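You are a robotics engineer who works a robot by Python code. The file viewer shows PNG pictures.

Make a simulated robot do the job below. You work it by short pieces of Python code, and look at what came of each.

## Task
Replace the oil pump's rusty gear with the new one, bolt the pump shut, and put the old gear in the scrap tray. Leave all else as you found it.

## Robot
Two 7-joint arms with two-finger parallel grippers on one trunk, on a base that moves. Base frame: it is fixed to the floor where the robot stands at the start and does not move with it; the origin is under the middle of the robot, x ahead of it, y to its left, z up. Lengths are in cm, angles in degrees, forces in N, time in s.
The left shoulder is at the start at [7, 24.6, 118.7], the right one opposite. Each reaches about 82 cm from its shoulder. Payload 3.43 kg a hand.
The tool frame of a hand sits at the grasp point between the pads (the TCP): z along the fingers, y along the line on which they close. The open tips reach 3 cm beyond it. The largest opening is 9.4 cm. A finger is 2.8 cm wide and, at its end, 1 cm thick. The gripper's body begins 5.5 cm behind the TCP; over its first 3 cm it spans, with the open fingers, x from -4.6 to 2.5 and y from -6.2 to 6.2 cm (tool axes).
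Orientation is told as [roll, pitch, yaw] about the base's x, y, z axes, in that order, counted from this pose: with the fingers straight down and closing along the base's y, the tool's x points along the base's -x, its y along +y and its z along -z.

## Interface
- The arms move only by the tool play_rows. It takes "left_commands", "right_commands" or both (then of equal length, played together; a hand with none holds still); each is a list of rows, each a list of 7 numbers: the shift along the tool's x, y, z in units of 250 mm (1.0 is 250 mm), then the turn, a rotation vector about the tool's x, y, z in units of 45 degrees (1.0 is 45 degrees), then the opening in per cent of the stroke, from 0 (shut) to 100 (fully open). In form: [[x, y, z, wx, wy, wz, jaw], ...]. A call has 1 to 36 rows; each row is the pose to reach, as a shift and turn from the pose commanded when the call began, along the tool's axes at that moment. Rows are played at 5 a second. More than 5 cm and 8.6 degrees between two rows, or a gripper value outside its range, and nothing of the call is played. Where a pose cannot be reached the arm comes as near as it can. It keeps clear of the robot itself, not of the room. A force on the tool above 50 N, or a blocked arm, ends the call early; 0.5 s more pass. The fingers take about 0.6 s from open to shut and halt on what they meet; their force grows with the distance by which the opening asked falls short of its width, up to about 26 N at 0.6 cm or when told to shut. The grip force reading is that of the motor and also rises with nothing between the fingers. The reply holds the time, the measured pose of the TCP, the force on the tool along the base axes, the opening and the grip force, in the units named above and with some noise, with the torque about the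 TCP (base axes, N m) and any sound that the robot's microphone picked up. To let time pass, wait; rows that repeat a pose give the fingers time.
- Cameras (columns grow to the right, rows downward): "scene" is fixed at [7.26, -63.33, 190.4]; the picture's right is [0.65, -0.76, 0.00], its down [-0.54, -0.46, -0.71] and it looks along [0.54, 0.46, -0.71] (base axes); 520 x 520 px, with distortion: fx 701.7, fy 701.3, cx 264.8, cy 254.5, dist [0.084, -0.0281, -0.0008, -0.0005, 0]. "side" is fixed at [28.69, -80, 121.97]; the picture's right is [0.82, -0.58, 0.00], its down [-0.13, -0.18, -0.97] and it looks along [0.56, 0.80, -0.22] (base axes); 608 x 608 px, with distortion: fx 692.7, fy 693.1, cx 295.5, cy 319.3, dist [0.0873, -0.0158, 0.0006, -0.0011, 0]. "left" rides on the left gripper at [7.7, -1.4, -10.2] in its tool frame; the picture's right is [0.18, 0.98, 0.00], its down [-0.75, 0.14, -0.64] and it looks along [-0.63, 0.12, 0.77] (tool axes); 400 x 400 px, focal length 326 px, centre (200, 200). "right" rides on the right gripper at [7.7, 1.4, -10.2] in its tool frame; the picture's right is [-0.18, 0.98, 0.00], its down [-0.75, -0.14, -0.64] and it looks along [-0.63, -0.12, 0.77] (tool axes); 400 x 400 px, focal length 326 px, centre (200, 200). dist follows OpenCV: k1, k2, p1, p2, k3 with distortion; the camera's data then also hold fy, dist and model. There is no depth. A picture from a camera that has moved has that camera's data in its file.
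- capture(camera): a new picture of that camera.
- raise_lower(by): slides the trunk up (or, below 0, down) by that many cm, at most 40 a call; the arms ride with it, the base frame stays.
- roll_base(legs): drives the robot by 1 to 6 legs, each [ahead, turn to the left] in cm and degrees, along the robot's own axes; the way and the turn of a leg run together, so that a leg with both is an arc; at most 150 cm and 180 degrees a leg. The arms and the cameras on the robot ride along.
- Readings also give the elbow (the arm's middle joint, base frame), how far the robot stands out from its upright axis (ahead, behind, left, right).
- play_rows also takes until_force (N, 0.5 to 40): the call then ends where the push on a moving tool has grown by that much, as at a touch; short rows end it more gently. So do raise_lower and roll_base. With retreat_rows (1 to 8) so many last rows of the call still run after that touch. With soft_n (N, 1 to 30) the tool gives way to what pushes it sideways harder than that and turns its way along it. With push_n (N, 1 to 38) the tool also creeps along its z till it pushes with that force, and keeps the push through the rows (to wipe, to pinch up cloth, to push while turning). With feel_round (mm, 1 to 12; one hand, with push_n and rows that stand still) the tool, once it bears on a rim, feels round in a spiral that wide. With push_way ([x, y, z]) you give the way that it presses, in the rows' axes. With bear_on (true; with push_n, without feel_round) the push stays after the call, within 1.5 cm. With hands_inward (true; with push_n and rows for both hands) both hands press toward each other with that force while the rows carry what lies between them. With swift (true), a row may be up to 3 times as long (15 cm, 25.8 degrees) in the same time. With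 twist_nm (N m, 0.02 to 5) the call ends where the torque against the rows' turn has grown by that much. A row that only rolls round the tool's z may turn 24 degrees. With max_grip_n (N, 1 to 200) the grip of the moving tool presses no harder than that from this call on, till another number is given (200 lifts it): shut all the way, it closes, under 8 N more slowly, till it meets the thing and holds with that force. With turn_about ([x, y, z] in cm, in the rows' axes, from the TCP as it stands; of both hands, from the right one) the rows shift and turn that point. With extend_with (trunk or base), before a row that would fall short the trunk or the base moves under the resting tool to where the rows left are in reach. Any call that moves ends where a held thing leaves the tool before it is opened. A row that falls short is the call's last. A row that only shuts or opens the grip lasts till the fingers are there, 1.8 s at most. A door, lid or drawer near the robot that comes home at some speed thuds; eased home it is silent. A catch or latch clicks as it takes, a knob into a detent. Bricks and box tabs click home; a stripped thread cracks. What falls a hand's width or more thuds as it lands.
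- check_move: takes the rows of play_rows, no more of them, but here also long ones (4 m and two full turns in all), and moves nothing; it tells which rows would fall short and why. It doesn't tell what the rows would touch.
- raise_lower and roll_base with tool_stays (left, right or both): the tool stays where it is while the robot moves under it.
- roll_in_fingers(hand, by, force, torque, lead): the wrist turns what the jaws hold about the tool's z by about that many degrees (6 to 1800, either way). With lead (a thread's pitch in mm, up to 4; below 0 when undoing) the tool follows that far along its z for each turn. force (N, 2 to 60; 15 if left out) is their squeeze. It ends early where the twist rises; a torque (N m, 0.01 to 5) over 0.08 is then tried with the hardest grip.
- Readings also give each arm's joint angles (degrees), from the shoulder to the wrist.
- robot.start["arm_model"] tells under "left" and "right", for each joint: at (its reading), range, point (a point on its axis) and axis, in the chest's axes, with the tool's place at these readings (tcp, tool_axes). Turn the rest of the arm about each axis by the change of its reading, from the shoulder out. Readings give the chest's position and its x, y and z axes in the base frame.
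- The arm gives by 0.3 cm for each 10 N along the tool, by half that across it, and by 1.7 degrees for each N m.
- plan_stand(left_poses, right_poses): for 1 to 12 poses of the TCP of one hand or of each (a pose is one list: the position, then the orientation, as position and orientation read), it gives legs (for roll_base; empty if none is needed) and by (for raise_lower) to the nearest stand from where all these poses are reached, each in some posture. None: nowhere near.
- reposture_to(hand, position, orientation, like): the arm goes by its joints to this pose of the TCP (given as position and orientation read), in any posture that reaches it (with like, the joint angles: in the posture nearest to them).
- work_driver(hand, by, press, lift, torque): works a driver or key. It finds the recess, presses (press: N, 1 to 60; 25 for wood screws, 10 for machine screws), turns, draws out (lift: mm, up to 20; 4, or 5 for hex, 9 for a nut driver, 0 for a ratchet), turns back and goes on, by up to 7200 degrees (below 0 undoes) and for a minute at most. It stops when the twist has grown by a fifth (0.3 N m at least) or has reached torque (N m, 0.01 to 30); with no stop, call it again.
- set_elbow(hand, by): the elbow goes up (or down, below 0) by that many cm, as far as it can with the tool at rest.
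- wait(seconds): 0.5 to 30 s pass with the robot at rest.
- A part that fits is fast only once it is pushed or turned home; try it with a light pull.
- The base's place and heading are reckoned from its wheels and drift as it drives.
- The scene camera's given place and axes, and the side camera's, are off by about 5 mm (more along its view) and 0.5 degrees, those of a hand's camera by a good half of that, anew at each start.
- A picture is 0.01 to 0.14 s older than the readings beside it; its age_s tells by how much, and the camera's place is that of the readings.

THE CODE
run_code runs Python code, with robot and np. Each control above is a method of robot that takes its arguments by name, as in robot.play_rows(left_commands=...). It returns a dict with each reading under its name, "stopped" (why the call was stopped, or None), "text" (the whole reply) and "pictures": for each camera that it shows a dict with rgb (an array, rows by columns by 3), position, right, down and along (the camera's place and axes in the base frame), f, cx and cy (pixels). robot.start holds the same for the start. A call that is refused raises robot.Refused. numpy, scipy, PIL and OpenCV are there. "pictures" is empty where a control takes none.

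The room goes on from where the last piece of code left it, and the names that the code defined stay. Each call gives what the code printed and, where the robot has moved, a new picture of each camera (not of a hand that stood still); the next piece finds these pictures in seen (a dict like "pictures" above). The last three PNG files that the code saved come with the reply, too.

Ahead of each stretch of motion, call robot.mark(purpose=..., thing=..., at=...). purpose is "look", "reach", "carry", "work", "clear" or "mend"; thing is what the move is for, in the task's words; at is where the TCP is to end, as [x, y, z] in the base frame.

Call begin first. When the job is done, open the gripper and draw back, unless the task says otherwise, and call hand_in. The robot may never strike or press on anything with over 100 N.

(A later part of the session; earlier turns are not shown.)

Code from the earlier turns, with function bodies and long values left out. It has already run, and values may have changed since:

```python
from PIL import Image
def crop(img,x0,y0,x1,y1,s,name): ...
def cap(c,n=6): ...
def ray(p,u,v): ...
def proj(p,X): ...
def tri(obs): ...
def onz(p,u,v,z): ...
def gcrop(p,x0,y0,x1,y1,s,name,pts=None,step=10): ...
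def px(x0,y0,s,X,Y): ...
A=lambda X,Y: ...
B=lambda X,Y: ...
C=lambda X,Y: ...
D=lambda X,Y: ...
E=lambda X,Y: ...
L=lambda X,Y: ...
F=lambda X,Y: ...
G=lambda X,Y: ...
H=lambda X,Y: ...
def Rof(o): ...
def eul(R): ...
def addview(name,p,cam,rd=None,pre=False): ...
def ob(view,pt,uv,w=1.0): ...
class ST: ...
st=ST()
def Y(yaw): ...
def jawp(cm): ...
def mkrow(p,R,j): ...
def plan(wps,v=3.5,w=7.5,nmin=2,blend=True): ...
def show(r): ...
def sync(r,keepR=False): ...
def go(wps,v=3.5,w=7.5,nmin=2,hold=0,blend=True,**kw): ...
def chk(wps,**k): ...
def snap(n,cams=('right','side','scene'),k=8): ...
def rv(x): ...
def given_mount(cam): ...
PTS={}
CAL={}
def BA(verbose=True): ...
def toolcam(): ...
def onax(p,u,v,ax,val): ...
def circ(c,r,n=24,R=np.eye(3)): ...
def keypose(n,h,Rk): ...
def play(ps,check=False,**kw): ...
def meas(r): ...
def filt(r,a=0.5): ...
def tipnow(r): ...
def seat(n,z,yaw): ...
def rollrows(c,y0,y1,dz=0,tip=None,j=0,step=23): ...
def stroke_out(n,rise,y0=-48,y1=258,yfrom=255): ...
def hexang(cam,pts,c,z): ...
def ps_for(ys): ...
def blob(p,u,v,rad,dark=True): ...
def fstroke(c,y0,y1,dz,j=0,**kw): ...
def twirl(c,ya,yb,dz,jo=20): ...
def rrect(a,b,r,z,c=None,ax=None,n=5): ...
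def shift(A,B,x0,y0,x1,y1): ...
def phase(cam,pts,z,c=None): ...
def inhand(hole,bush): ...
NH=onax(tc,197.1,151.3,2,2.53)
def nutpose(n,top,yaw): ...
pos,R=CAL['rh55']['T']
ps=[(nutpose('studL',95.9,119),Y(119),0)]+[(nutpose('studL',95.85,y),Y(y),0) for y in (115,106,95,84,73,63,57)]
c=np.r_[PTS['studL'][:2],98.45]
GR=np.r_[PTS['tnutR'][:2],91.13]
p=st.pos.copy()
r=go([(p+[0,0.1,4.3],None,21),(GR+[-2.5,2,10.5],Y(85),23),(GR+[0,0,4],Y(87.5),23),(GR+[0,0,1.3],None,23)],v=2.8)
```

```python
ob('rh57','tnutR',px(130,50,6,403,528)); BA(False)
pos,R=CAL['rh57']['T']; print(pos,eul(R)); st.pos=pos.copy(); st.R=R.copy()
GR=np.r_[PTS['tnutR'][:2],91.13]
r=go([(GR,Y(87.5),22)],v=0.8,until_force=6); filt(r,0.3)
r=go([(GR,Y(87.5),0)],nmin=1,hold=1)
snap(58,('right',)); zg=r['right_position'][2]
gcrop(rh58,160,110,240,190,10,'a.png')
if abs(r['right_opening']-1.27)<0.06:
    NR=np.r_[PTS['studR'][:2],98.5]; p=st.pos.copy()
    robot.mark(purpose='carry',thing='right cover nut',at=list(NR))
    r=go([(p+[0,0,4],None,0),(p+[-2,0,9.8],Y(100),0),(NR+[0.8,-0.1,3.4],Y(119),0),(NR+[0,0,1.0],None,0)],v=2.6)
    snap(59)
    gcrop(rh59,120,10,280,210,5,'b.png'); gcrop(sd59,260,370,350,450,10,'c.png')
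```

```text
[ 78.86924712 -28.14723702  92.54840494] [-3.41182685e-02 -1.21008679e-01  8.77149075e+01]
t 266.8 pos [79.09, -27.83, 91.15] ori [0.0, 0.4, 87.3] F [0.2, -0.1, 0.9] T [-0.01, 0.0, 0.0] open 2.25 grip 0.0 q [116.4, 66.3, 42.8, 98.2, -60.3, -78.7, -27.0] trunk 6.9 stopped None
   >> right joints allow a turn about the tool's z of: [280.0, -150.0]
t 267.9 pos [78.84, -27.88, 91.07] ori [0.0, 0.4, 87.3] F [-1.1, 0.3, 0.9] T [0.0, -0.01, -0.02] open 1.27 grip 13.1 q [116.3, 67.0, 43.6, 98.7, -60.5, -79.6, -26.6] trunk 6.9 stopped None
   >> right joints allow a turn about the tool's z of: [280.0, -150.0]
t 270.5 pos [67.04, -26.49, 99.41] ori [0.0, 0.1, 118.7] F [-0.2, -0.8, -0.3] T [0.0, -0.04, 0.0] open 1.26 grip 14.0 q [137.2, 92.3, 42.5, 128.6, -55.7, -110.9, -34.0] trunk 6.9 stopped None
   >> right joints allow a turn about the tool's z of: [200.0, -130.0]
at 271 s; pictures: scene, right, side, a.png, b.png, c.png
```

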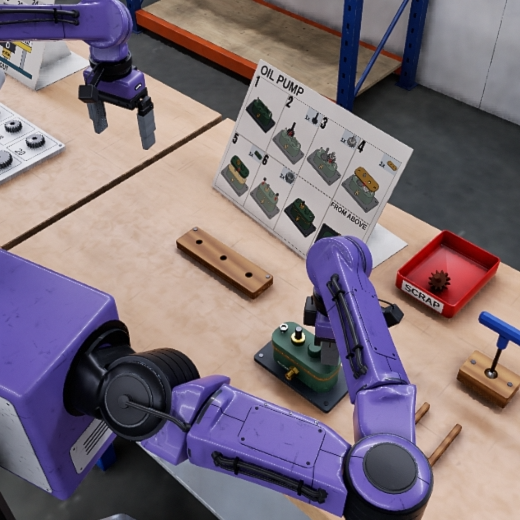

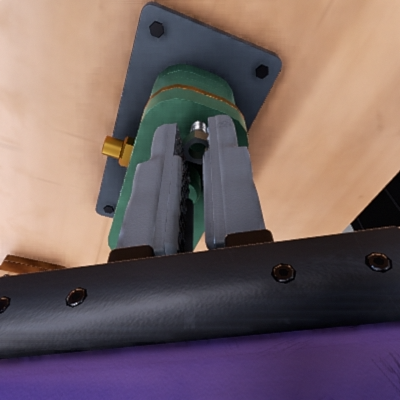

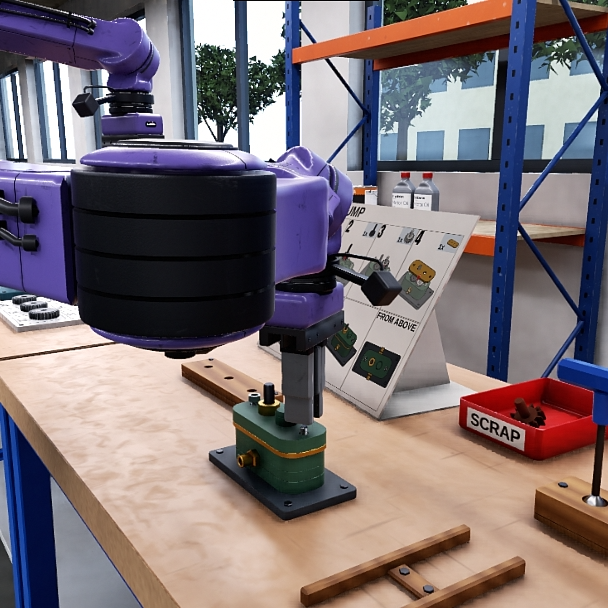

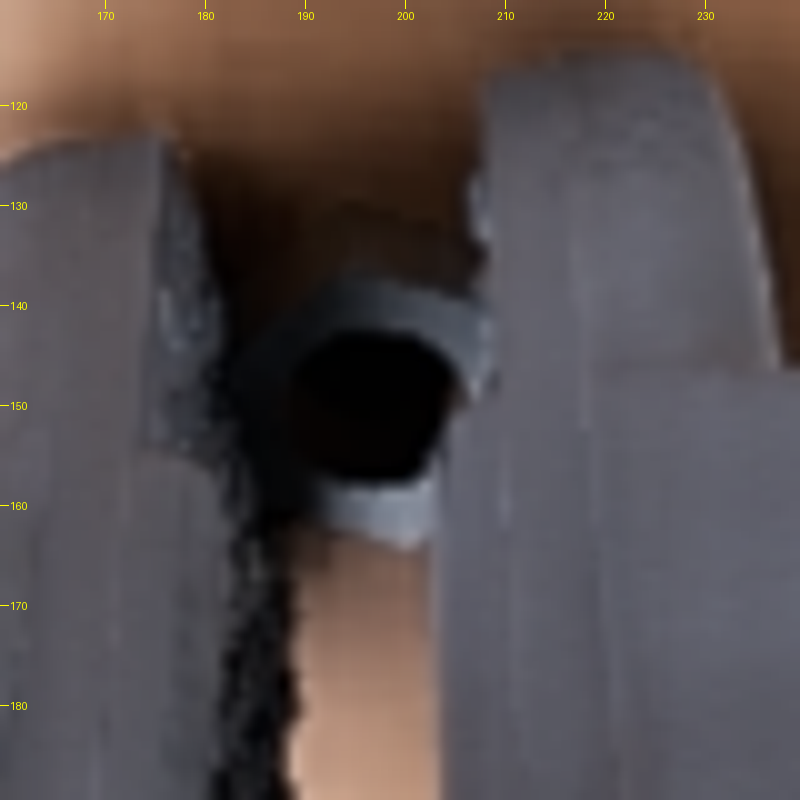

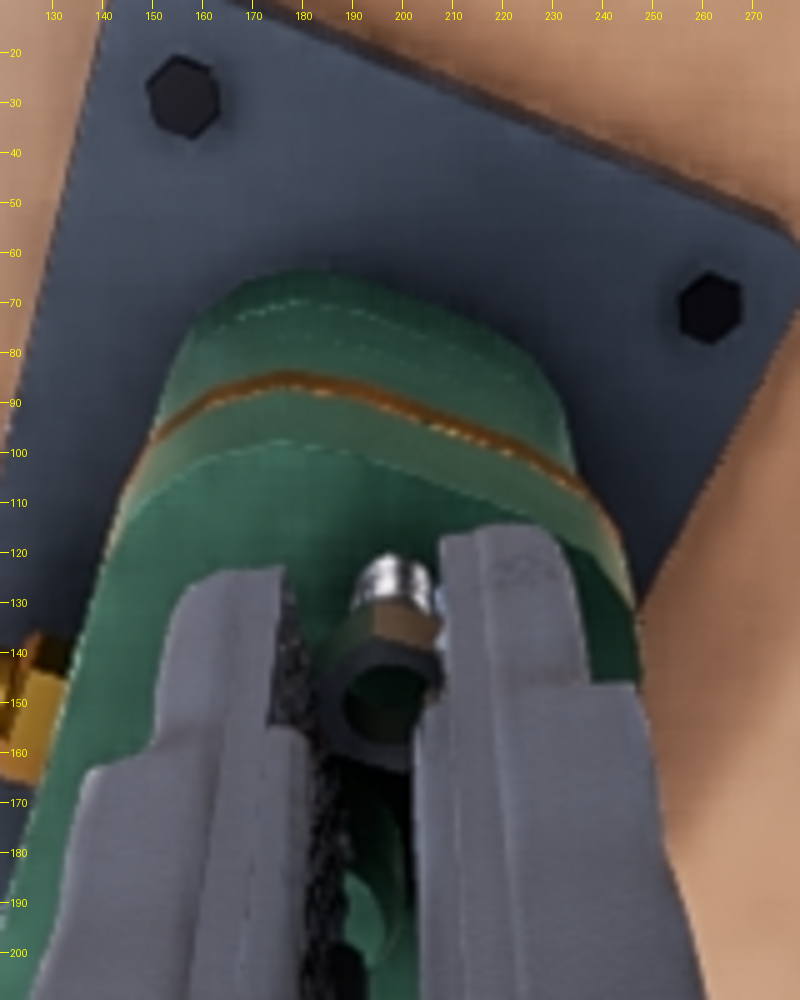

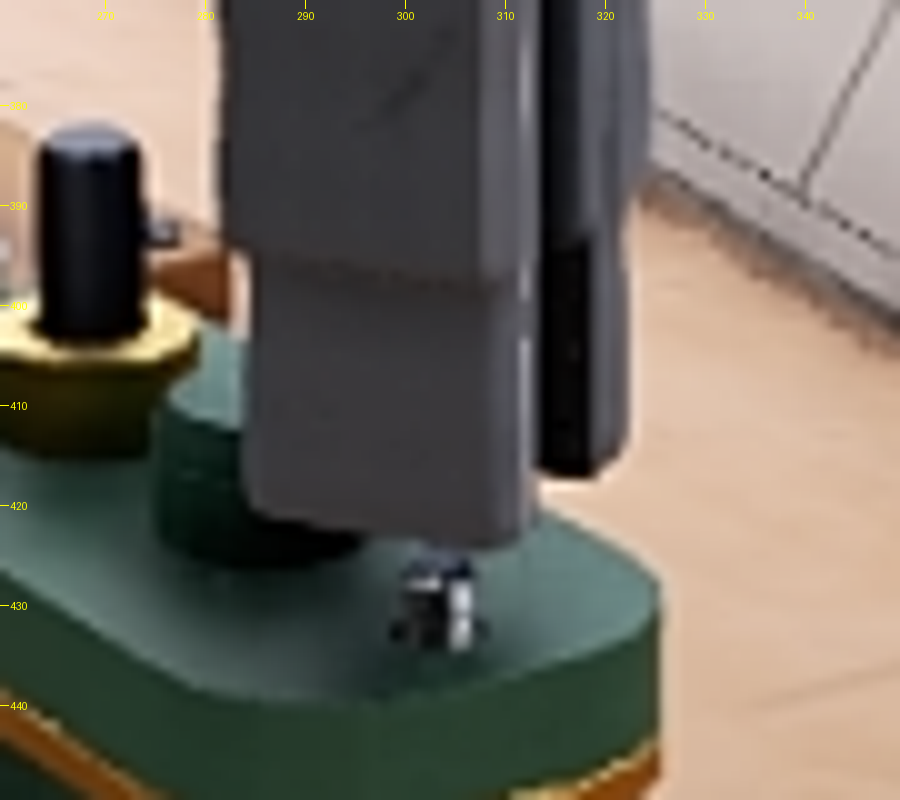

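```python
ob('rh59','scr_fr',px(120,10,5,183,97)); ob('rh59','scr_nr',px(120,10,5,710,308)); BA(False); tc=toolcam()
NH=onax(tc,196.7,150.2,2,2.5); pos,R=CAL['rh59']['T']; print(NH,pos+R@NH,PTS['studR'])
st.pos=pos.copy(); st.R=R.copy()
r=go([(nutpose('studR',96.5,119),Y(119),0),(nutpose('studR',95.78,119),None,0)],v=0.2,until_force=4)
snap(60,('right','side'))
ob('rh60','scr_fr',blob(rh60,155,33,7)); ob('rh60','scr_nr',blob(rh60,263,76,7)); BA(False); pos,R=CAL['rh60']['T']; print(pos+R@NH,eul(R))
gcrop(CAL['rh60'],170,105,230,175,12,'a.png',np.r_[circ(np.r_[PTS['studR'][:2],94.8],0.4)])
```

```text
[ 0.1  -0.02  2.5 ] [ 67.16682299 -26.68862205  96.92395519] [ 67.14396903 -26.63933568  95.58093399]
t 272.5 pos [67.14, -26.61, 98.52] ori [0.0, 0.1, 118.7] F [-0.1, 0.6, 0.0] T [-0.01, 0.02, -0.02] open 1.26 grip 13.5 q [136.5, 92.3, 41.6, 128.6, -57.7, -109.0, -34.9] trunk 7.1 stopped stopped in row 7 (right hand): the force on the tool changed by as much as was asked; the commanded pose now lies on the row's line, as far along as the tool got
   >> right joints allow a turn about the tool's z of: [200.0, -130.0]
   >> stopped in row 7 (right hand): the force on the tool changed by as much as was asked; the commanded pose now lies on the row's line, as far along as the tool got
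[ 67.16747045 -26.66040443  96.03676525] [2.27155996e-02 1.07499349e-01 1.18766679e+02]
at 272 s; pictures: scene, right, side, a.png
```

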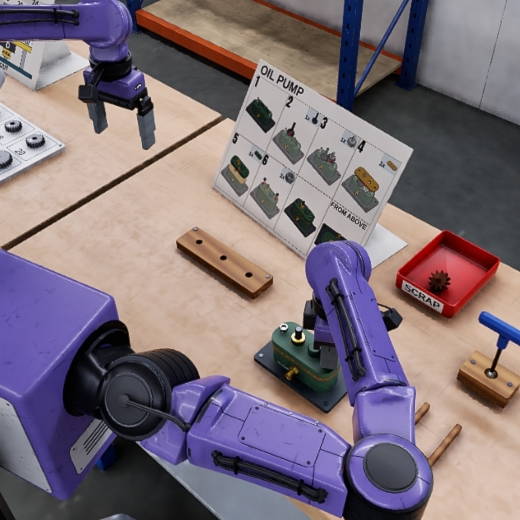

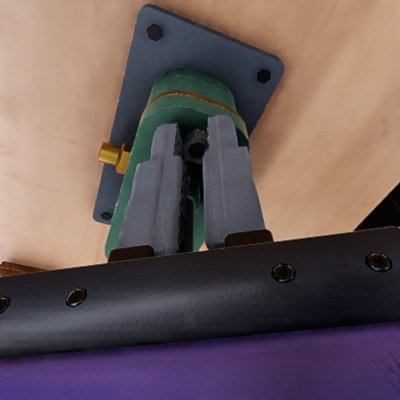

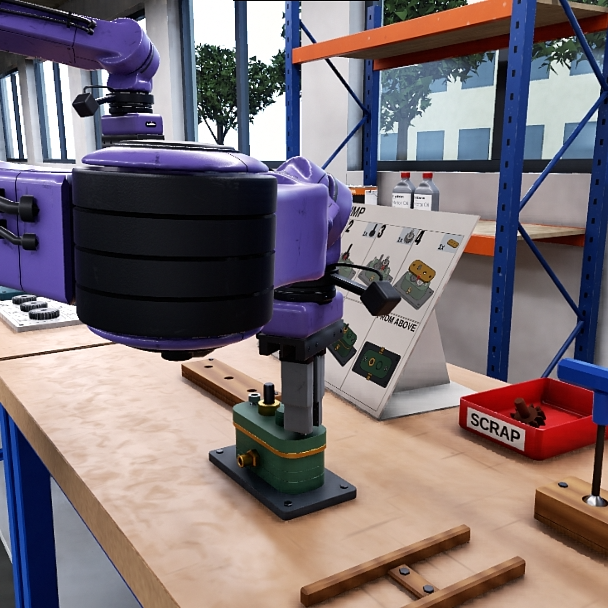

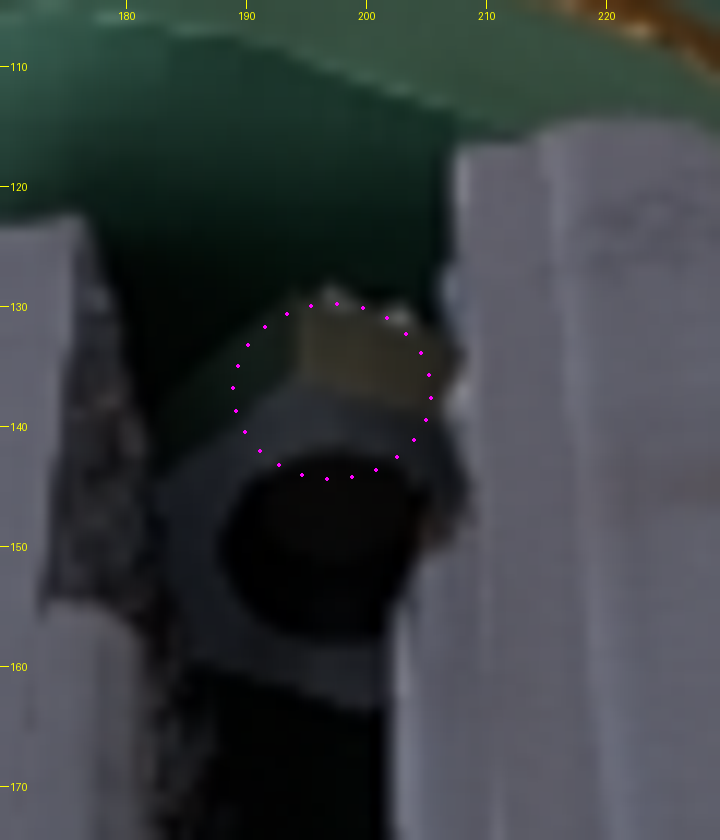

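```python
st.pos=(st.pos+pos)/2; st.R=R.copy()
robot.mark(purpose='work',thing='right cover nut',at=list(NR))
ps=[(nutpose('studR',95.9,119),Y(119),0)]+[(nutpose('studR',95.85,y),Y(y),0) for y in (115,106,95,84,73,63,57)]
r=play(ps+[ps[-1]]*2)
p=st.pos+[0,0,0.38]
r=play([(p,st.R,0)]*3)
snap(61,('right','side'))
gcrop(rh61,170,105,230,175,12,'a.png'); gcrop(sd61,280,400,330,445,16,'b.png')
if r['right_mean force'][2]<-2 and not r['stopped']:
    c=np.r_[PTS['studR'][:2],98.45]
    for i in range(2):
        r=twirl(c,117,57,-0.06)
        if r['stopped']: break
    snap(62,('right','side')); gcrop(sd62,280,400,330,445,16,'c.png')
```

```text
t 274.8 pos [67.25, -26.53, 98.41] ori [-0.1, 0.0, 57.2] F [1.1, -1.9, 3.5] T [-0.02, 0.0, -0.01] open 1.26 grip 13.2 q [135.6, 92.2, 42.4, 128.4, -57.7, -108.6, 26.3] trunk 7.1 stopped None
   >> right_mean force: [0.63, -1.48, 2.97]
   >> right joints allow a turn about the tool's z of: [140.0, -200.0]
t 275.4 pos [67.25, -26.53, 98.41] ori [0.0, 0.0, 57.3] F [1.4, -0.3, -7.6] T [0.01, -0.01, 0.01] open 1.26 grip 12.8 q [135.7, 92.3, 42.5, 128.6, -57.5, -108.8, 26.4] trunk 7.1 stopped None
   >> right_mean force: [0.41, -0.67, -5.37]
   >> right joints allow a turn about the tool's z of: [140.0, -200.0]
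t 280.3 [67.21, -26.54, 98.42] [-0.1, -0.1, 57.3] [1.72, -1.55, 0.56] [0.0, -0.04, 0.01] 1.26 None []
t 284.0 [67.2, -26.54, 98.44] [0.0, -0.1, 57.1] [0.51, -2.15, 0.31] [0.0, -0.05, -0.01] 1.26 None []
at 284 s; pictures: scene, right, side, a.png, b.png, c.png
```

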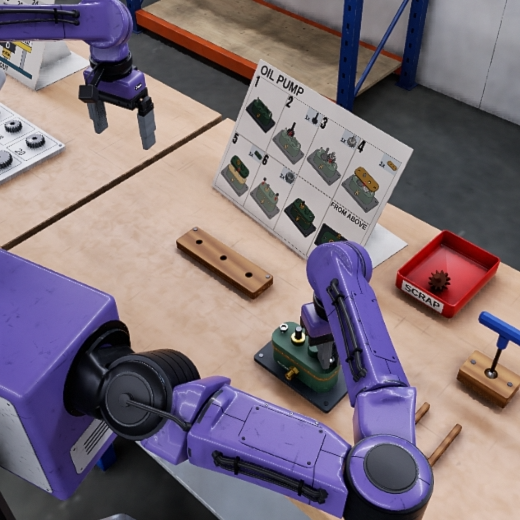

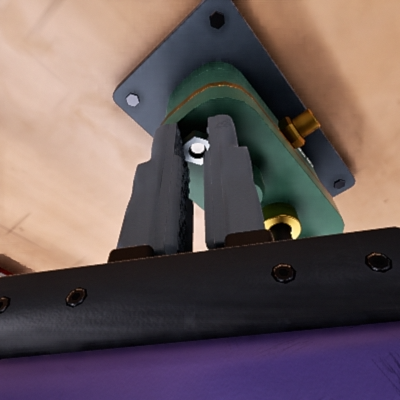

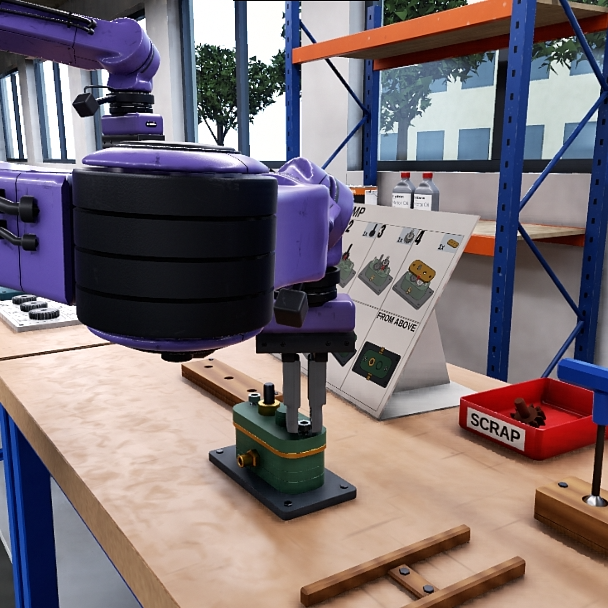

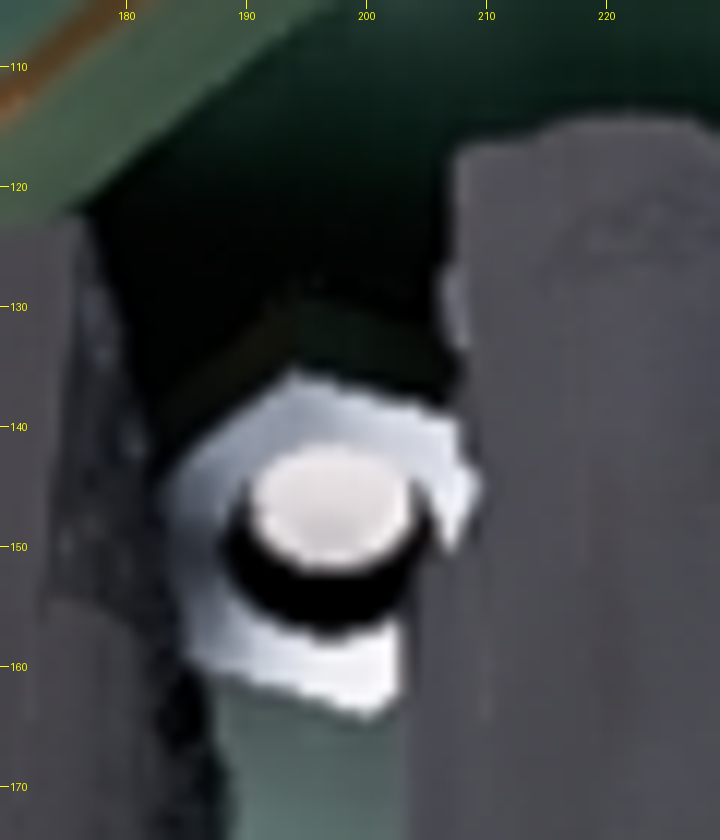

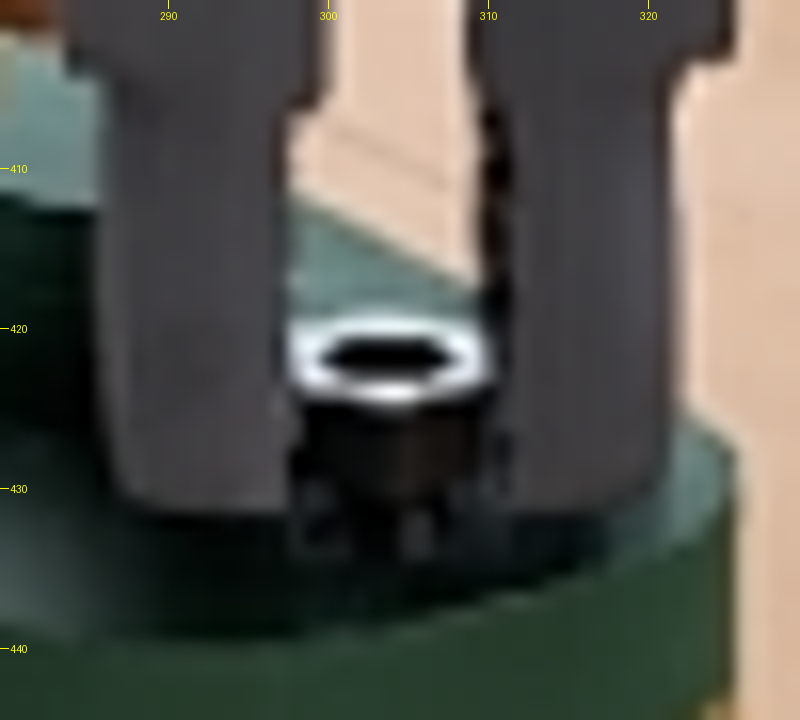

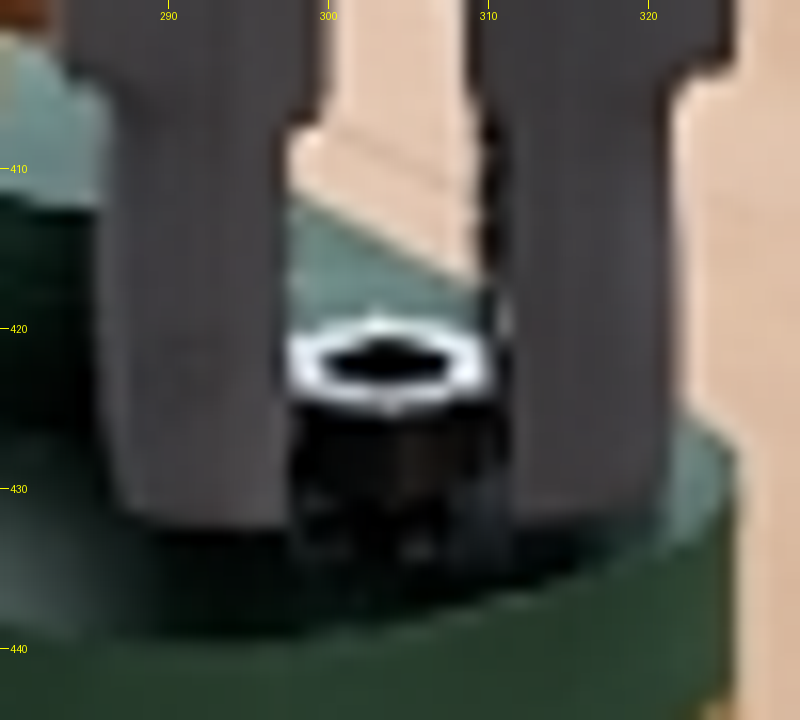

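```python
robot.mark(purpose='clear',thing='right cover nut',at=list(st.pos+[0,0,4]))
r=go([(st.pos,None,21)],nmin=1,max_grip_n=200); filt(r,0.6); p=st.pos.copy()
KEY=np.array([85.25,-47.35,104.05])
robot.mark(purpose='reach',thing='nut driver',at=list(KEY))
r=go([(p+[0,0,3.5],None,21),(p+[8,-8,11],Y(80),36),(KEY+[-1,1,6],Y(87.3),38),(KEY+[0,0,3.5],None,38)],v=3.0)
snap(63); BA(False)
gcrop(rh63,120,0,280,220,5,'a.png'); gcrop(sd63,230,375,320,445,10,'b.png')
```

```text
t 284.7 pos [67.16, -26.47, 98.45] ori [0.0, -0.1, 57.0] F [-0.2, 0.7, 0.2] T [0.02, -0.02, -0.03] open 1.96 grip 0.0 q [135.5, 92.4, 42.4, 128.7, -57.9, -108.4, 26.6] trunk 7.1 stopped None
   >> right_mean force: [0.26, -1.04, 0.2]
   >> right joints allow a turn about the tool's z of: [140.0, -200.0]
t 287.9 pos [85.11, -47.19, 107.56] ori [0.1, -0.1, 87.9] F [0.4, -1.4, -0.5] T [0.01, -0.02, 0.0] open 3.56 grip 0.0 q [126.0, 67.4, 50.2, 60.6, -39.3, -111.5, -51.1] trunk 7.1 stopped None
   >> right joints allow a turn about the tool's z of: [270.0, -120.0]
at 288 s; pictures: scene, right, side, a.png, b.png
```

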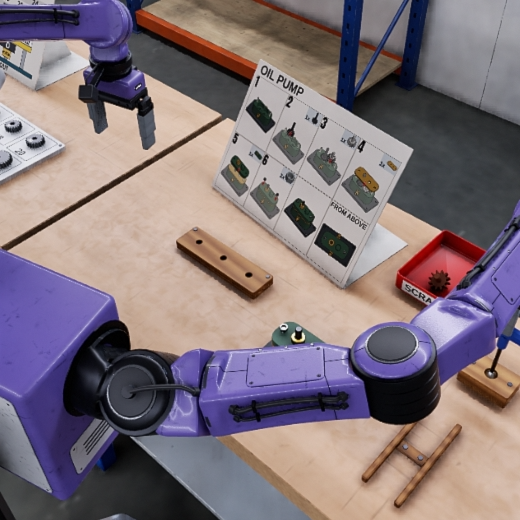

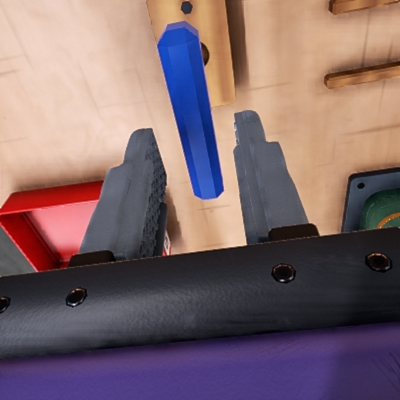

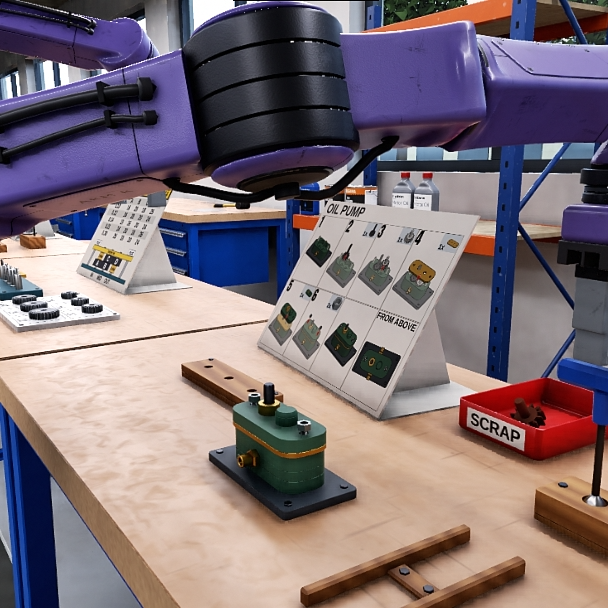

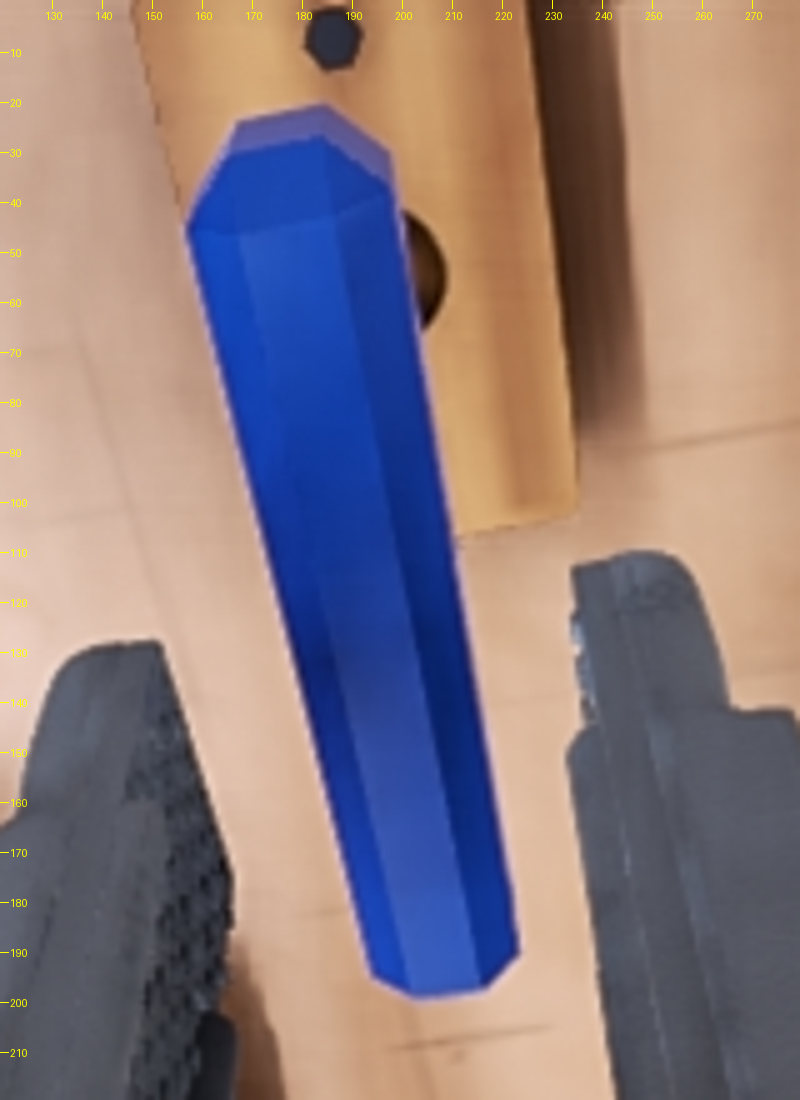

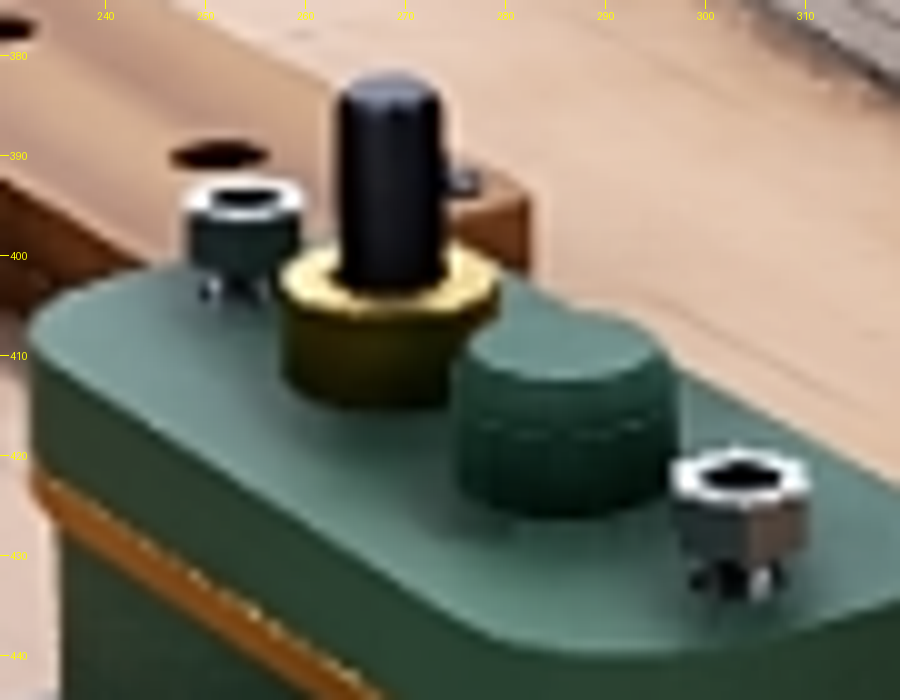

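```python
ob('rh63','keyscrew2',px(120,0,5,333,38)); BA(False)
c=CAL['rh63']; pos,R=c['T']; print(pos,eul(R))
X=np.array([onz(c,*px(120,0,5,*q),103.55) for q in [(237,234),(333,218),(414,995),(483,987)]]); print(X,X.mean(0))
st.pos=pos.copy(); st.R=R.copy()
KEY=np.r_[(X.mean(0)[:2]+PTS['keyhole'][:2])/2,104.1]; print(KEY)
r=go([(KEY+[0,0,1.5],Y(87.3),35),(KEY,None,34)],v=1.4); filt(r,0.5)
r=go([(KEY,Y(87.3),0)],nmin=1,hold=1); rKEY=r
if abs(r['right_opening']-1.76)<0.06:
    robot.mark(purpose='carry',thing='nut driver',at=[67.15,-26.63,111])
    r=go([(KEY+[0,0,3.6],None,0)],v=0.6,until_force=8)
snap(64,('right','side'))
gcrop(rh64,130,0,290,160,6,'a.png')
```

```text
[ 85.08883757 -47.24187539 107.57646057] [ 1.06734020e-01 -4.73125417e-02  8.78779924e+01]
[[ 85.39 -51.54 103.55]
 [ 84.59 -51.49 103.55]
 [ 85.73 -43.21 103.55]
 [ 84.93 -43.15 103.55]] [ 85.16   -47.3475 103.55  ]
[ 85.21112059 -47.35391507 104.1       ]
t 289.0 pos [85.42, -47.42, 103.85] ori [0.0, -0.1, 87.3] F [-0.1, -0.4, 1.3] T [0.0, -0.01, 0.0] open 3.24 grip 0.0 q [122.3, 67.9, 49.1, 61.1, -41.6, -104.9, -53.9] trunk 7.1 stopped None
   >> right joints allow a turn about the tool's z of: [270.0, -120.0]
t 290.2 pos [85.35, -47.31, 104.1] ori [0.3, -0.1, 86.9] F [-0.1, 0.6, 0.3] T [0.03, 0.0, -0.04] open 1.74 grip 26.1 q [122.5, 67.7, 49.0, 61.0, -41.4, -105.1, -53.4] trunk 7.1 stopped None
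   >> right joints allow a turn about the tool's z of: [270.0, -120.0]
t 292.9 pos [85.47, -47.34, 107.78] ori [0.3, -0.1, 86.9] F [-1.3, 1.2, -1.6] T [-0.02, 0.0, 0.01] open 1.74 grip 25.6 q [124.7, 67.0, 51.8, 59.4, -39.4, -112.1, -50.1] trunk 7.1 stopped None
   >> right joints allow a turn about the tool's z of: [260.0, -130.0]
at 293 s; pictures: scene, right, side, a.png
```

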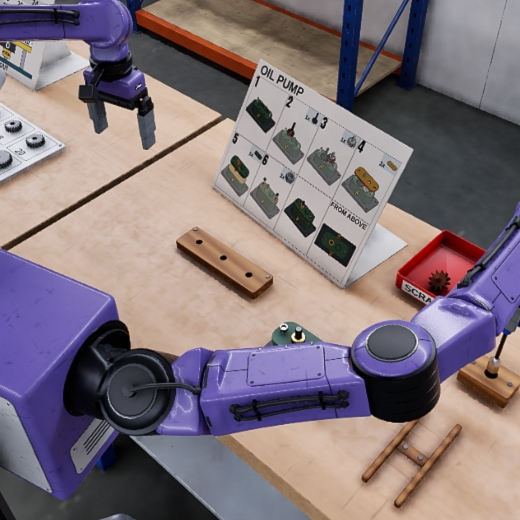

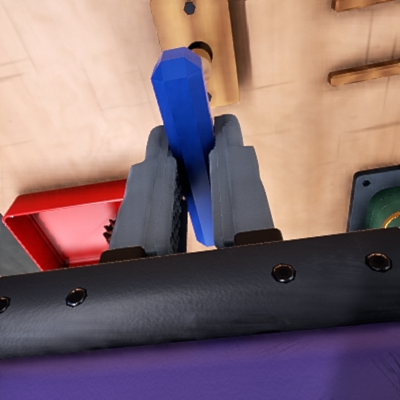

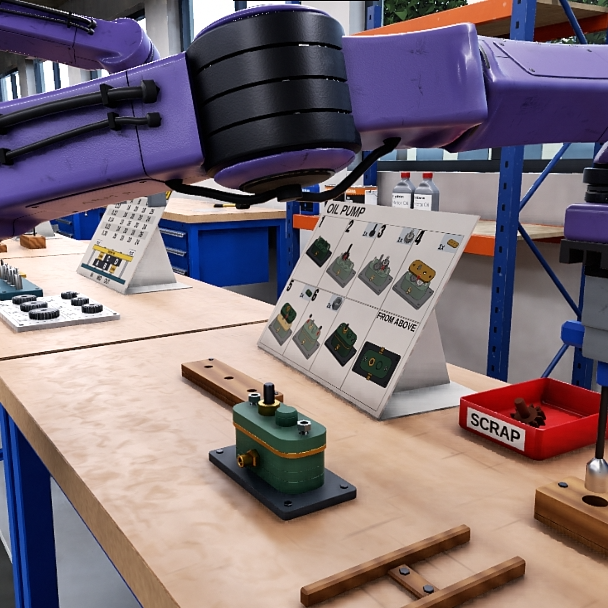

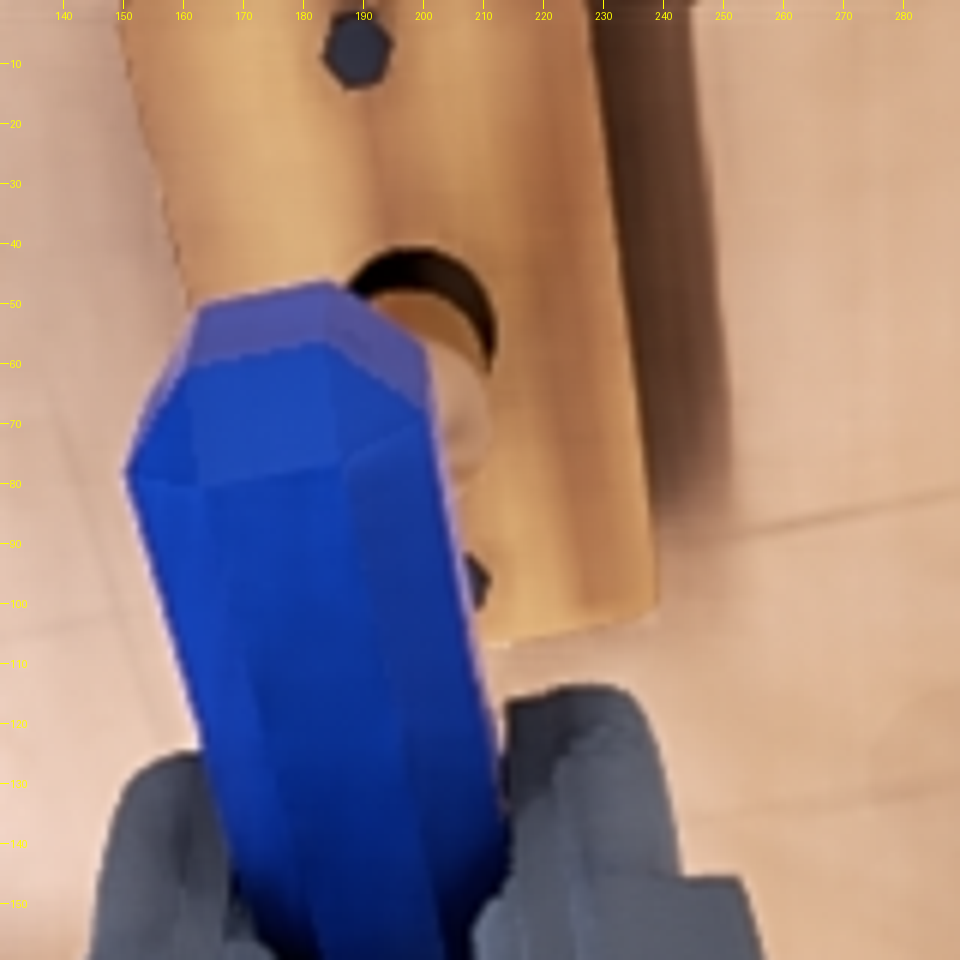

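```python
TIP=np.array([-0.09,-0.08,15.6])
filt(st.r,0.6); p=st.pos.copy()
tgt=np.r_[PTS['nutR'][:2],96.5]-Y(207)@TIP
r=go([(p+[-1,1,4.5],Y(98),0),([77,-38,114.8],Y(145),0),(tgt+[0.8,-0.8,2.4],Y(198),0),(tgt,Y(207),0)],v=2.8,w=7.8); print(tipnow(r),PTS['nutR'])
snap(65)
gcrop(sd65,280,390,330,440,14,'a.png'); gcrop(sc65,315,335,345,370,20,'b.png')
```

```text
t 296.7 pos [67.07, -26.42, 112.06] ori [-0.1, -0.1, -152.9] F [0.7, -0.1, -1.5] T [-0.01, 0.02, 0.01] open 1.74 grip 26.4 q [143.3, 86.7, 57.8, 123.8, -25.9, -134.2, -107.3] trunk 7.1 stopped None
   >> right joints allow a turn about the tool's z of: [280.0, -60.0]
[ 66.92 -26.38  96.46] [ 67.14757641 -26.63807131  95.4631157 ]
at 297 s; pictures: scene, right, side, a.png, b.png
```

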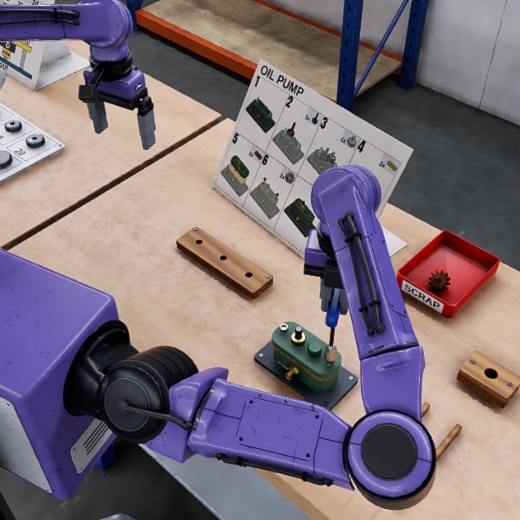

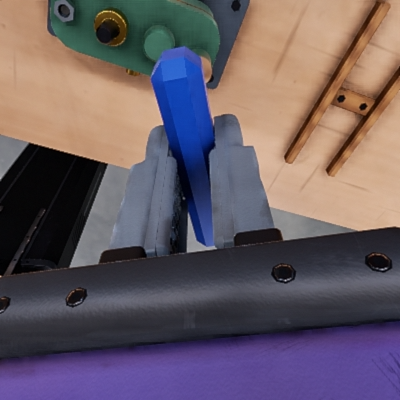

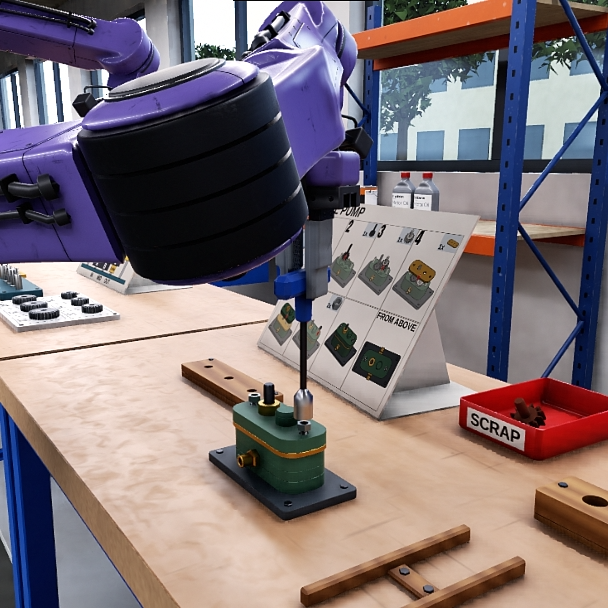

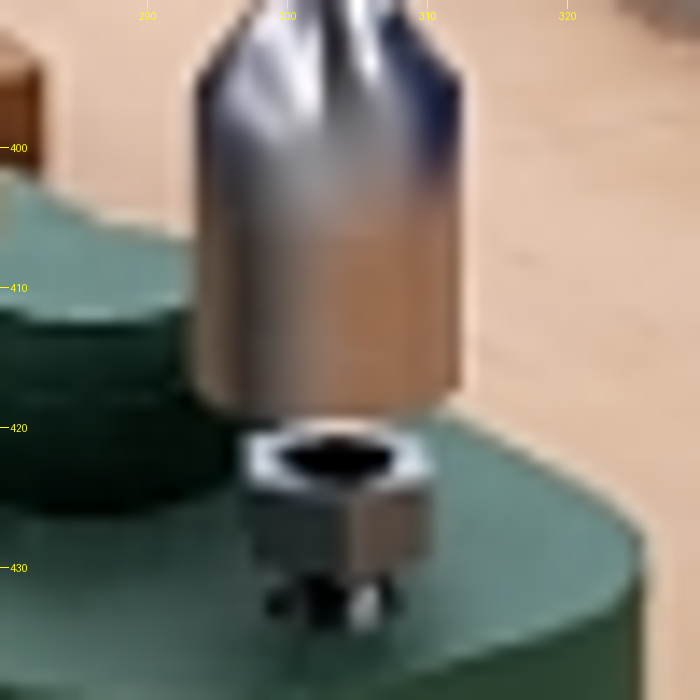

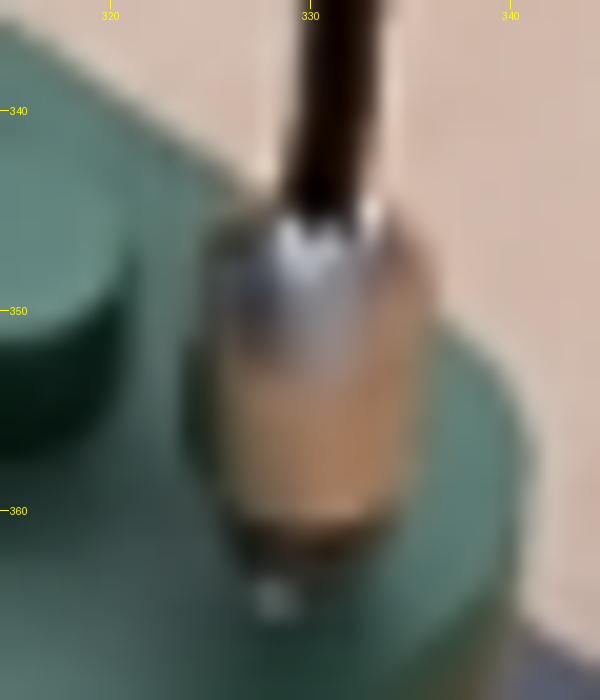

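```python
PTS['nutR'][:2]=[67.17,-26.63]
def stroke_in(n,rise,y0,y1,yfrom=None,step=23,tw=0.25):
    top=95.45+rise
    if yfrom is not None:
        filt(st.r,0.3)
        r=play(rollrows(np.r_[PTS[n][:2],top+0.55],yfrom,y0,-0.1)); print(tipnow(r)); filt(r,0.3)
    if not seat(n,top-0.47,y0): return 'noseat'
    ps=rollrows(np.r_[PTS[n][:2],top-0.47],y0,y1,0.125*(y1-y0)/360,step=step); ps+=[(ps[-1][0]+[0,0,0.5],Y(y1+3),0),(ps[-1][0]+[0,0,1.1],Y(y1+3),0)]
    r=play(ps,twist_nm=tw); print(tipnow(r)); return 'stop' if r['stopped'] else 'ok'
filt(st.r,0.25)
robot.mark(purpose='work',thing='right cover nut',at=[67.17,-26.63,110.6])
s=stroke_in('nutR',0.43,207,-52); print(s)
snap(66,('side',)); gcrop(sd66,280,390,330,440,14,'a.png')
if s=='ok':
    s=stroke_in('nutR',0.34,253,-52,-49); print(s)
    snap(67,('side',)); gcrop(sd67,280,390,330,440,14,'b.png')
```

```text
t 298.0 pos [67.35, -26.64, 110.97] ori [0.0, -0.2, -152.9] F [-1.6, 1.2, -1.6] T [0.07, 0.13, 0.01] open 1.74 grip 26.5 q [142.3, 87.5, 57.0, 124.4, -28.7, -132.2, -108.9] trunk 7.1 stopped None
   >> right joints allow a turn about the tool's z of: [280.0, -60.0]
tip [ 67.18 -26.63  95.37]
t 301.5 pos [67.08, -26.46, 111.79] ori [0.3, -0.1, -49.0] F [-0.5, -0.2, -1.2] T [0.02, 0.01, 0.02] open 1.74 grip 25.7 q [153.7, 86.7, 47.0, 124.3, -27.0, -132.7, 147.7] trunk 7.1 stopped None
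   >> right joints allow a turn about the tool's z of: [20.0, -320.0]
[ 67.16 -26.55  96.19]
ok
t 305.1 pos [67.34, -26.56, 111.91] ori [0.2, -0.2, -107.3] F [0.4, 0.3, -0.6] T [-0.03, 0.01, -0.03] open 1.73 grip 25.9 q [144.6, 86.8, 56.0, 123.9, -26.8, -133.6, -153.5] trunk 7.1 stopped None
   >> right joints allow a turn about the tool's z of: [330.0, -20.0]
[ 67.27 -26.69  96.31]
t 306.1 pos [67.31, -26.56, 110.8] ori [-0.1, -0.1, -106.9] F [-1.2, 0.0, 0.1] T [0.02, 0.11, -0.01] open 1.74 grip 25.7 q [143.8, 87.3, 55.4, 124.3, -28.7, -132.0, -155.1] trunk 7.1 stopped None
   >> right joints allow a turn about the tool's z of: [330.0, -10.0]
tip [ 67.17 -26.64  95.2 ]
t 310.0 pos [67.25, -26.47, 111.75] ori [0.2, -0.1, -48.9] F [0.1, 0.7, -1.2] T [-0.03, 0.02, -0.02] open 1.73 grip 25.4 q [157.5, 86.3, 42.8, 124.1, -27.3, -131.9, 146.9] trunk 7.1 stopped None
   >> right joints allow a turn about the tool's z of: [20.0, -320.0]
[ 67.31 -26.58  96.15]
ok
at 310 s; pictures: scene, right, side, a.png, b.png
```

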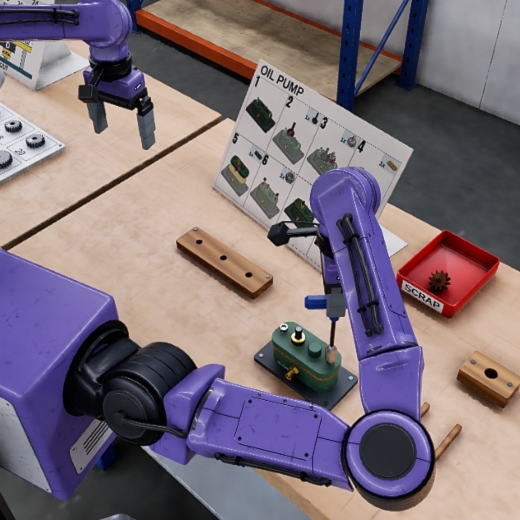

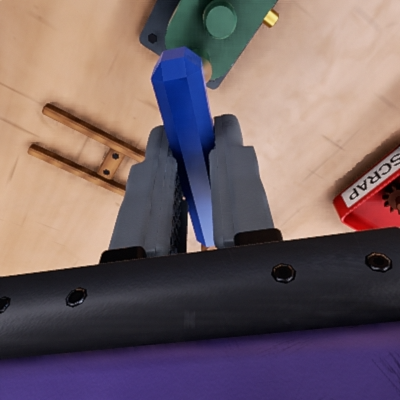

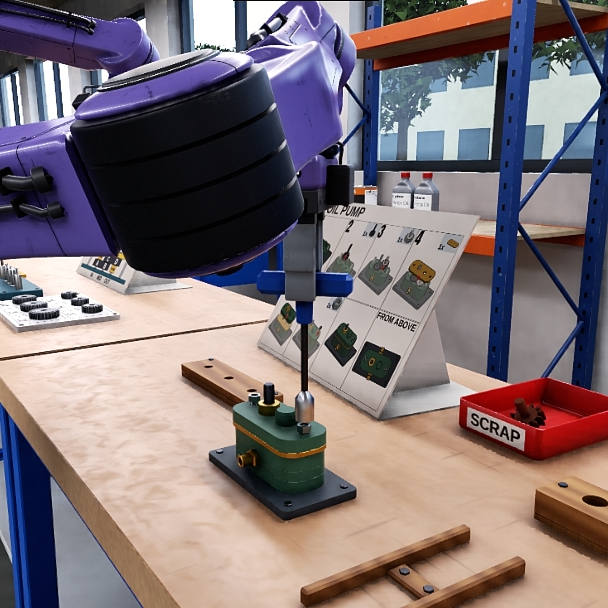

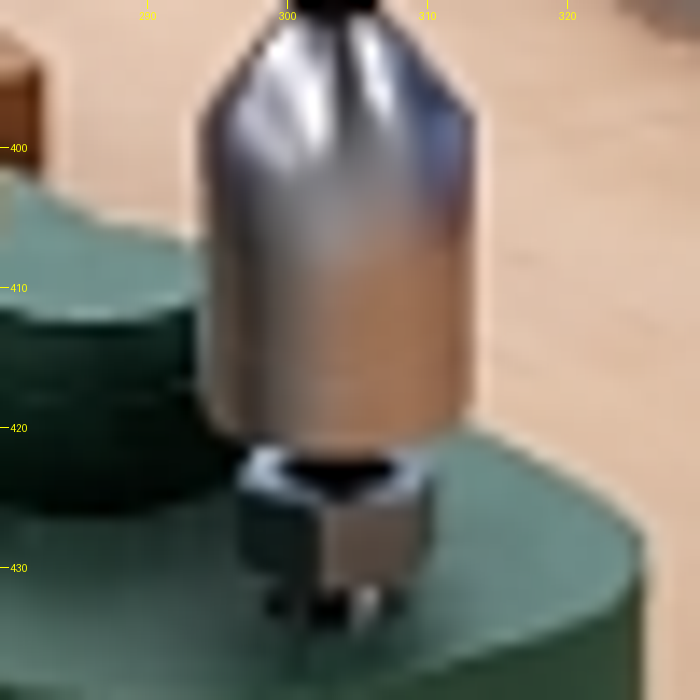

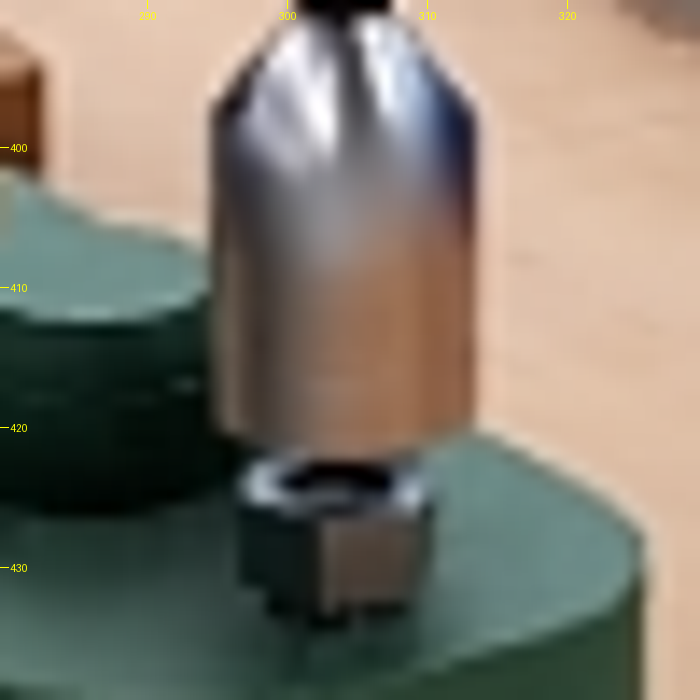

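```python
s=stroke_in('nutR',0.25,253,-52,-49); print(s)
snap(68,('side',))
ims=[sd12,sd68,sd13,sd67,sd14]
im=np.hstack([q['rgb'][416:440,293:315] for q in ims]); Image.fromarray(im).resize((im.shape[1]*13,24*13),Image.BICUBIC).save('a.png')
```

```text
t 313.5 pos [67.25, -26.64, 111.72] ori [0.2, 0.0, -107.3] F [0.8, 0.2, -1.3] T [0.02, 0.03, 0.02] open 1.73 grip 25.6 q [147.6, 86.9, 52.9, 124.1, -27.1, -133.2, -153.8] trunk 7.1 stopped None
   >> right joints allow a turn about the tool's z of: [330.0, -20.0]
[ 67.2  -26.72  96.12]
t 314.8 pos [67.25, -26.68, 111.26] ori [0.1, -0.1, -106.7] F [0.5, 0.5, -1.7] T [-0.02, -0.05, 0.02] open 1.73 grip 25.9 q [147.2, 87.1, 52.6, 124.2, -28.1, -132.4, -154.9] trunk 7.1 stopped stopped in row 3 (right hand): the force on the tool changed by as much as was asked; the commanded pose now lies on the row's line, as far along as the tool got
   >> right joints allow a turn about the tool's z of: [330.0, -10.0]
   >> stopped in row 3 (right hand): the force on the tool changed by as much as was asked; the commanded pose now lies on the row's line, as far along as the tool got
tip [ 67.17 -26.78  95.66]
noseat
at 315 s; pictures: scene, right, side, a.png
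```

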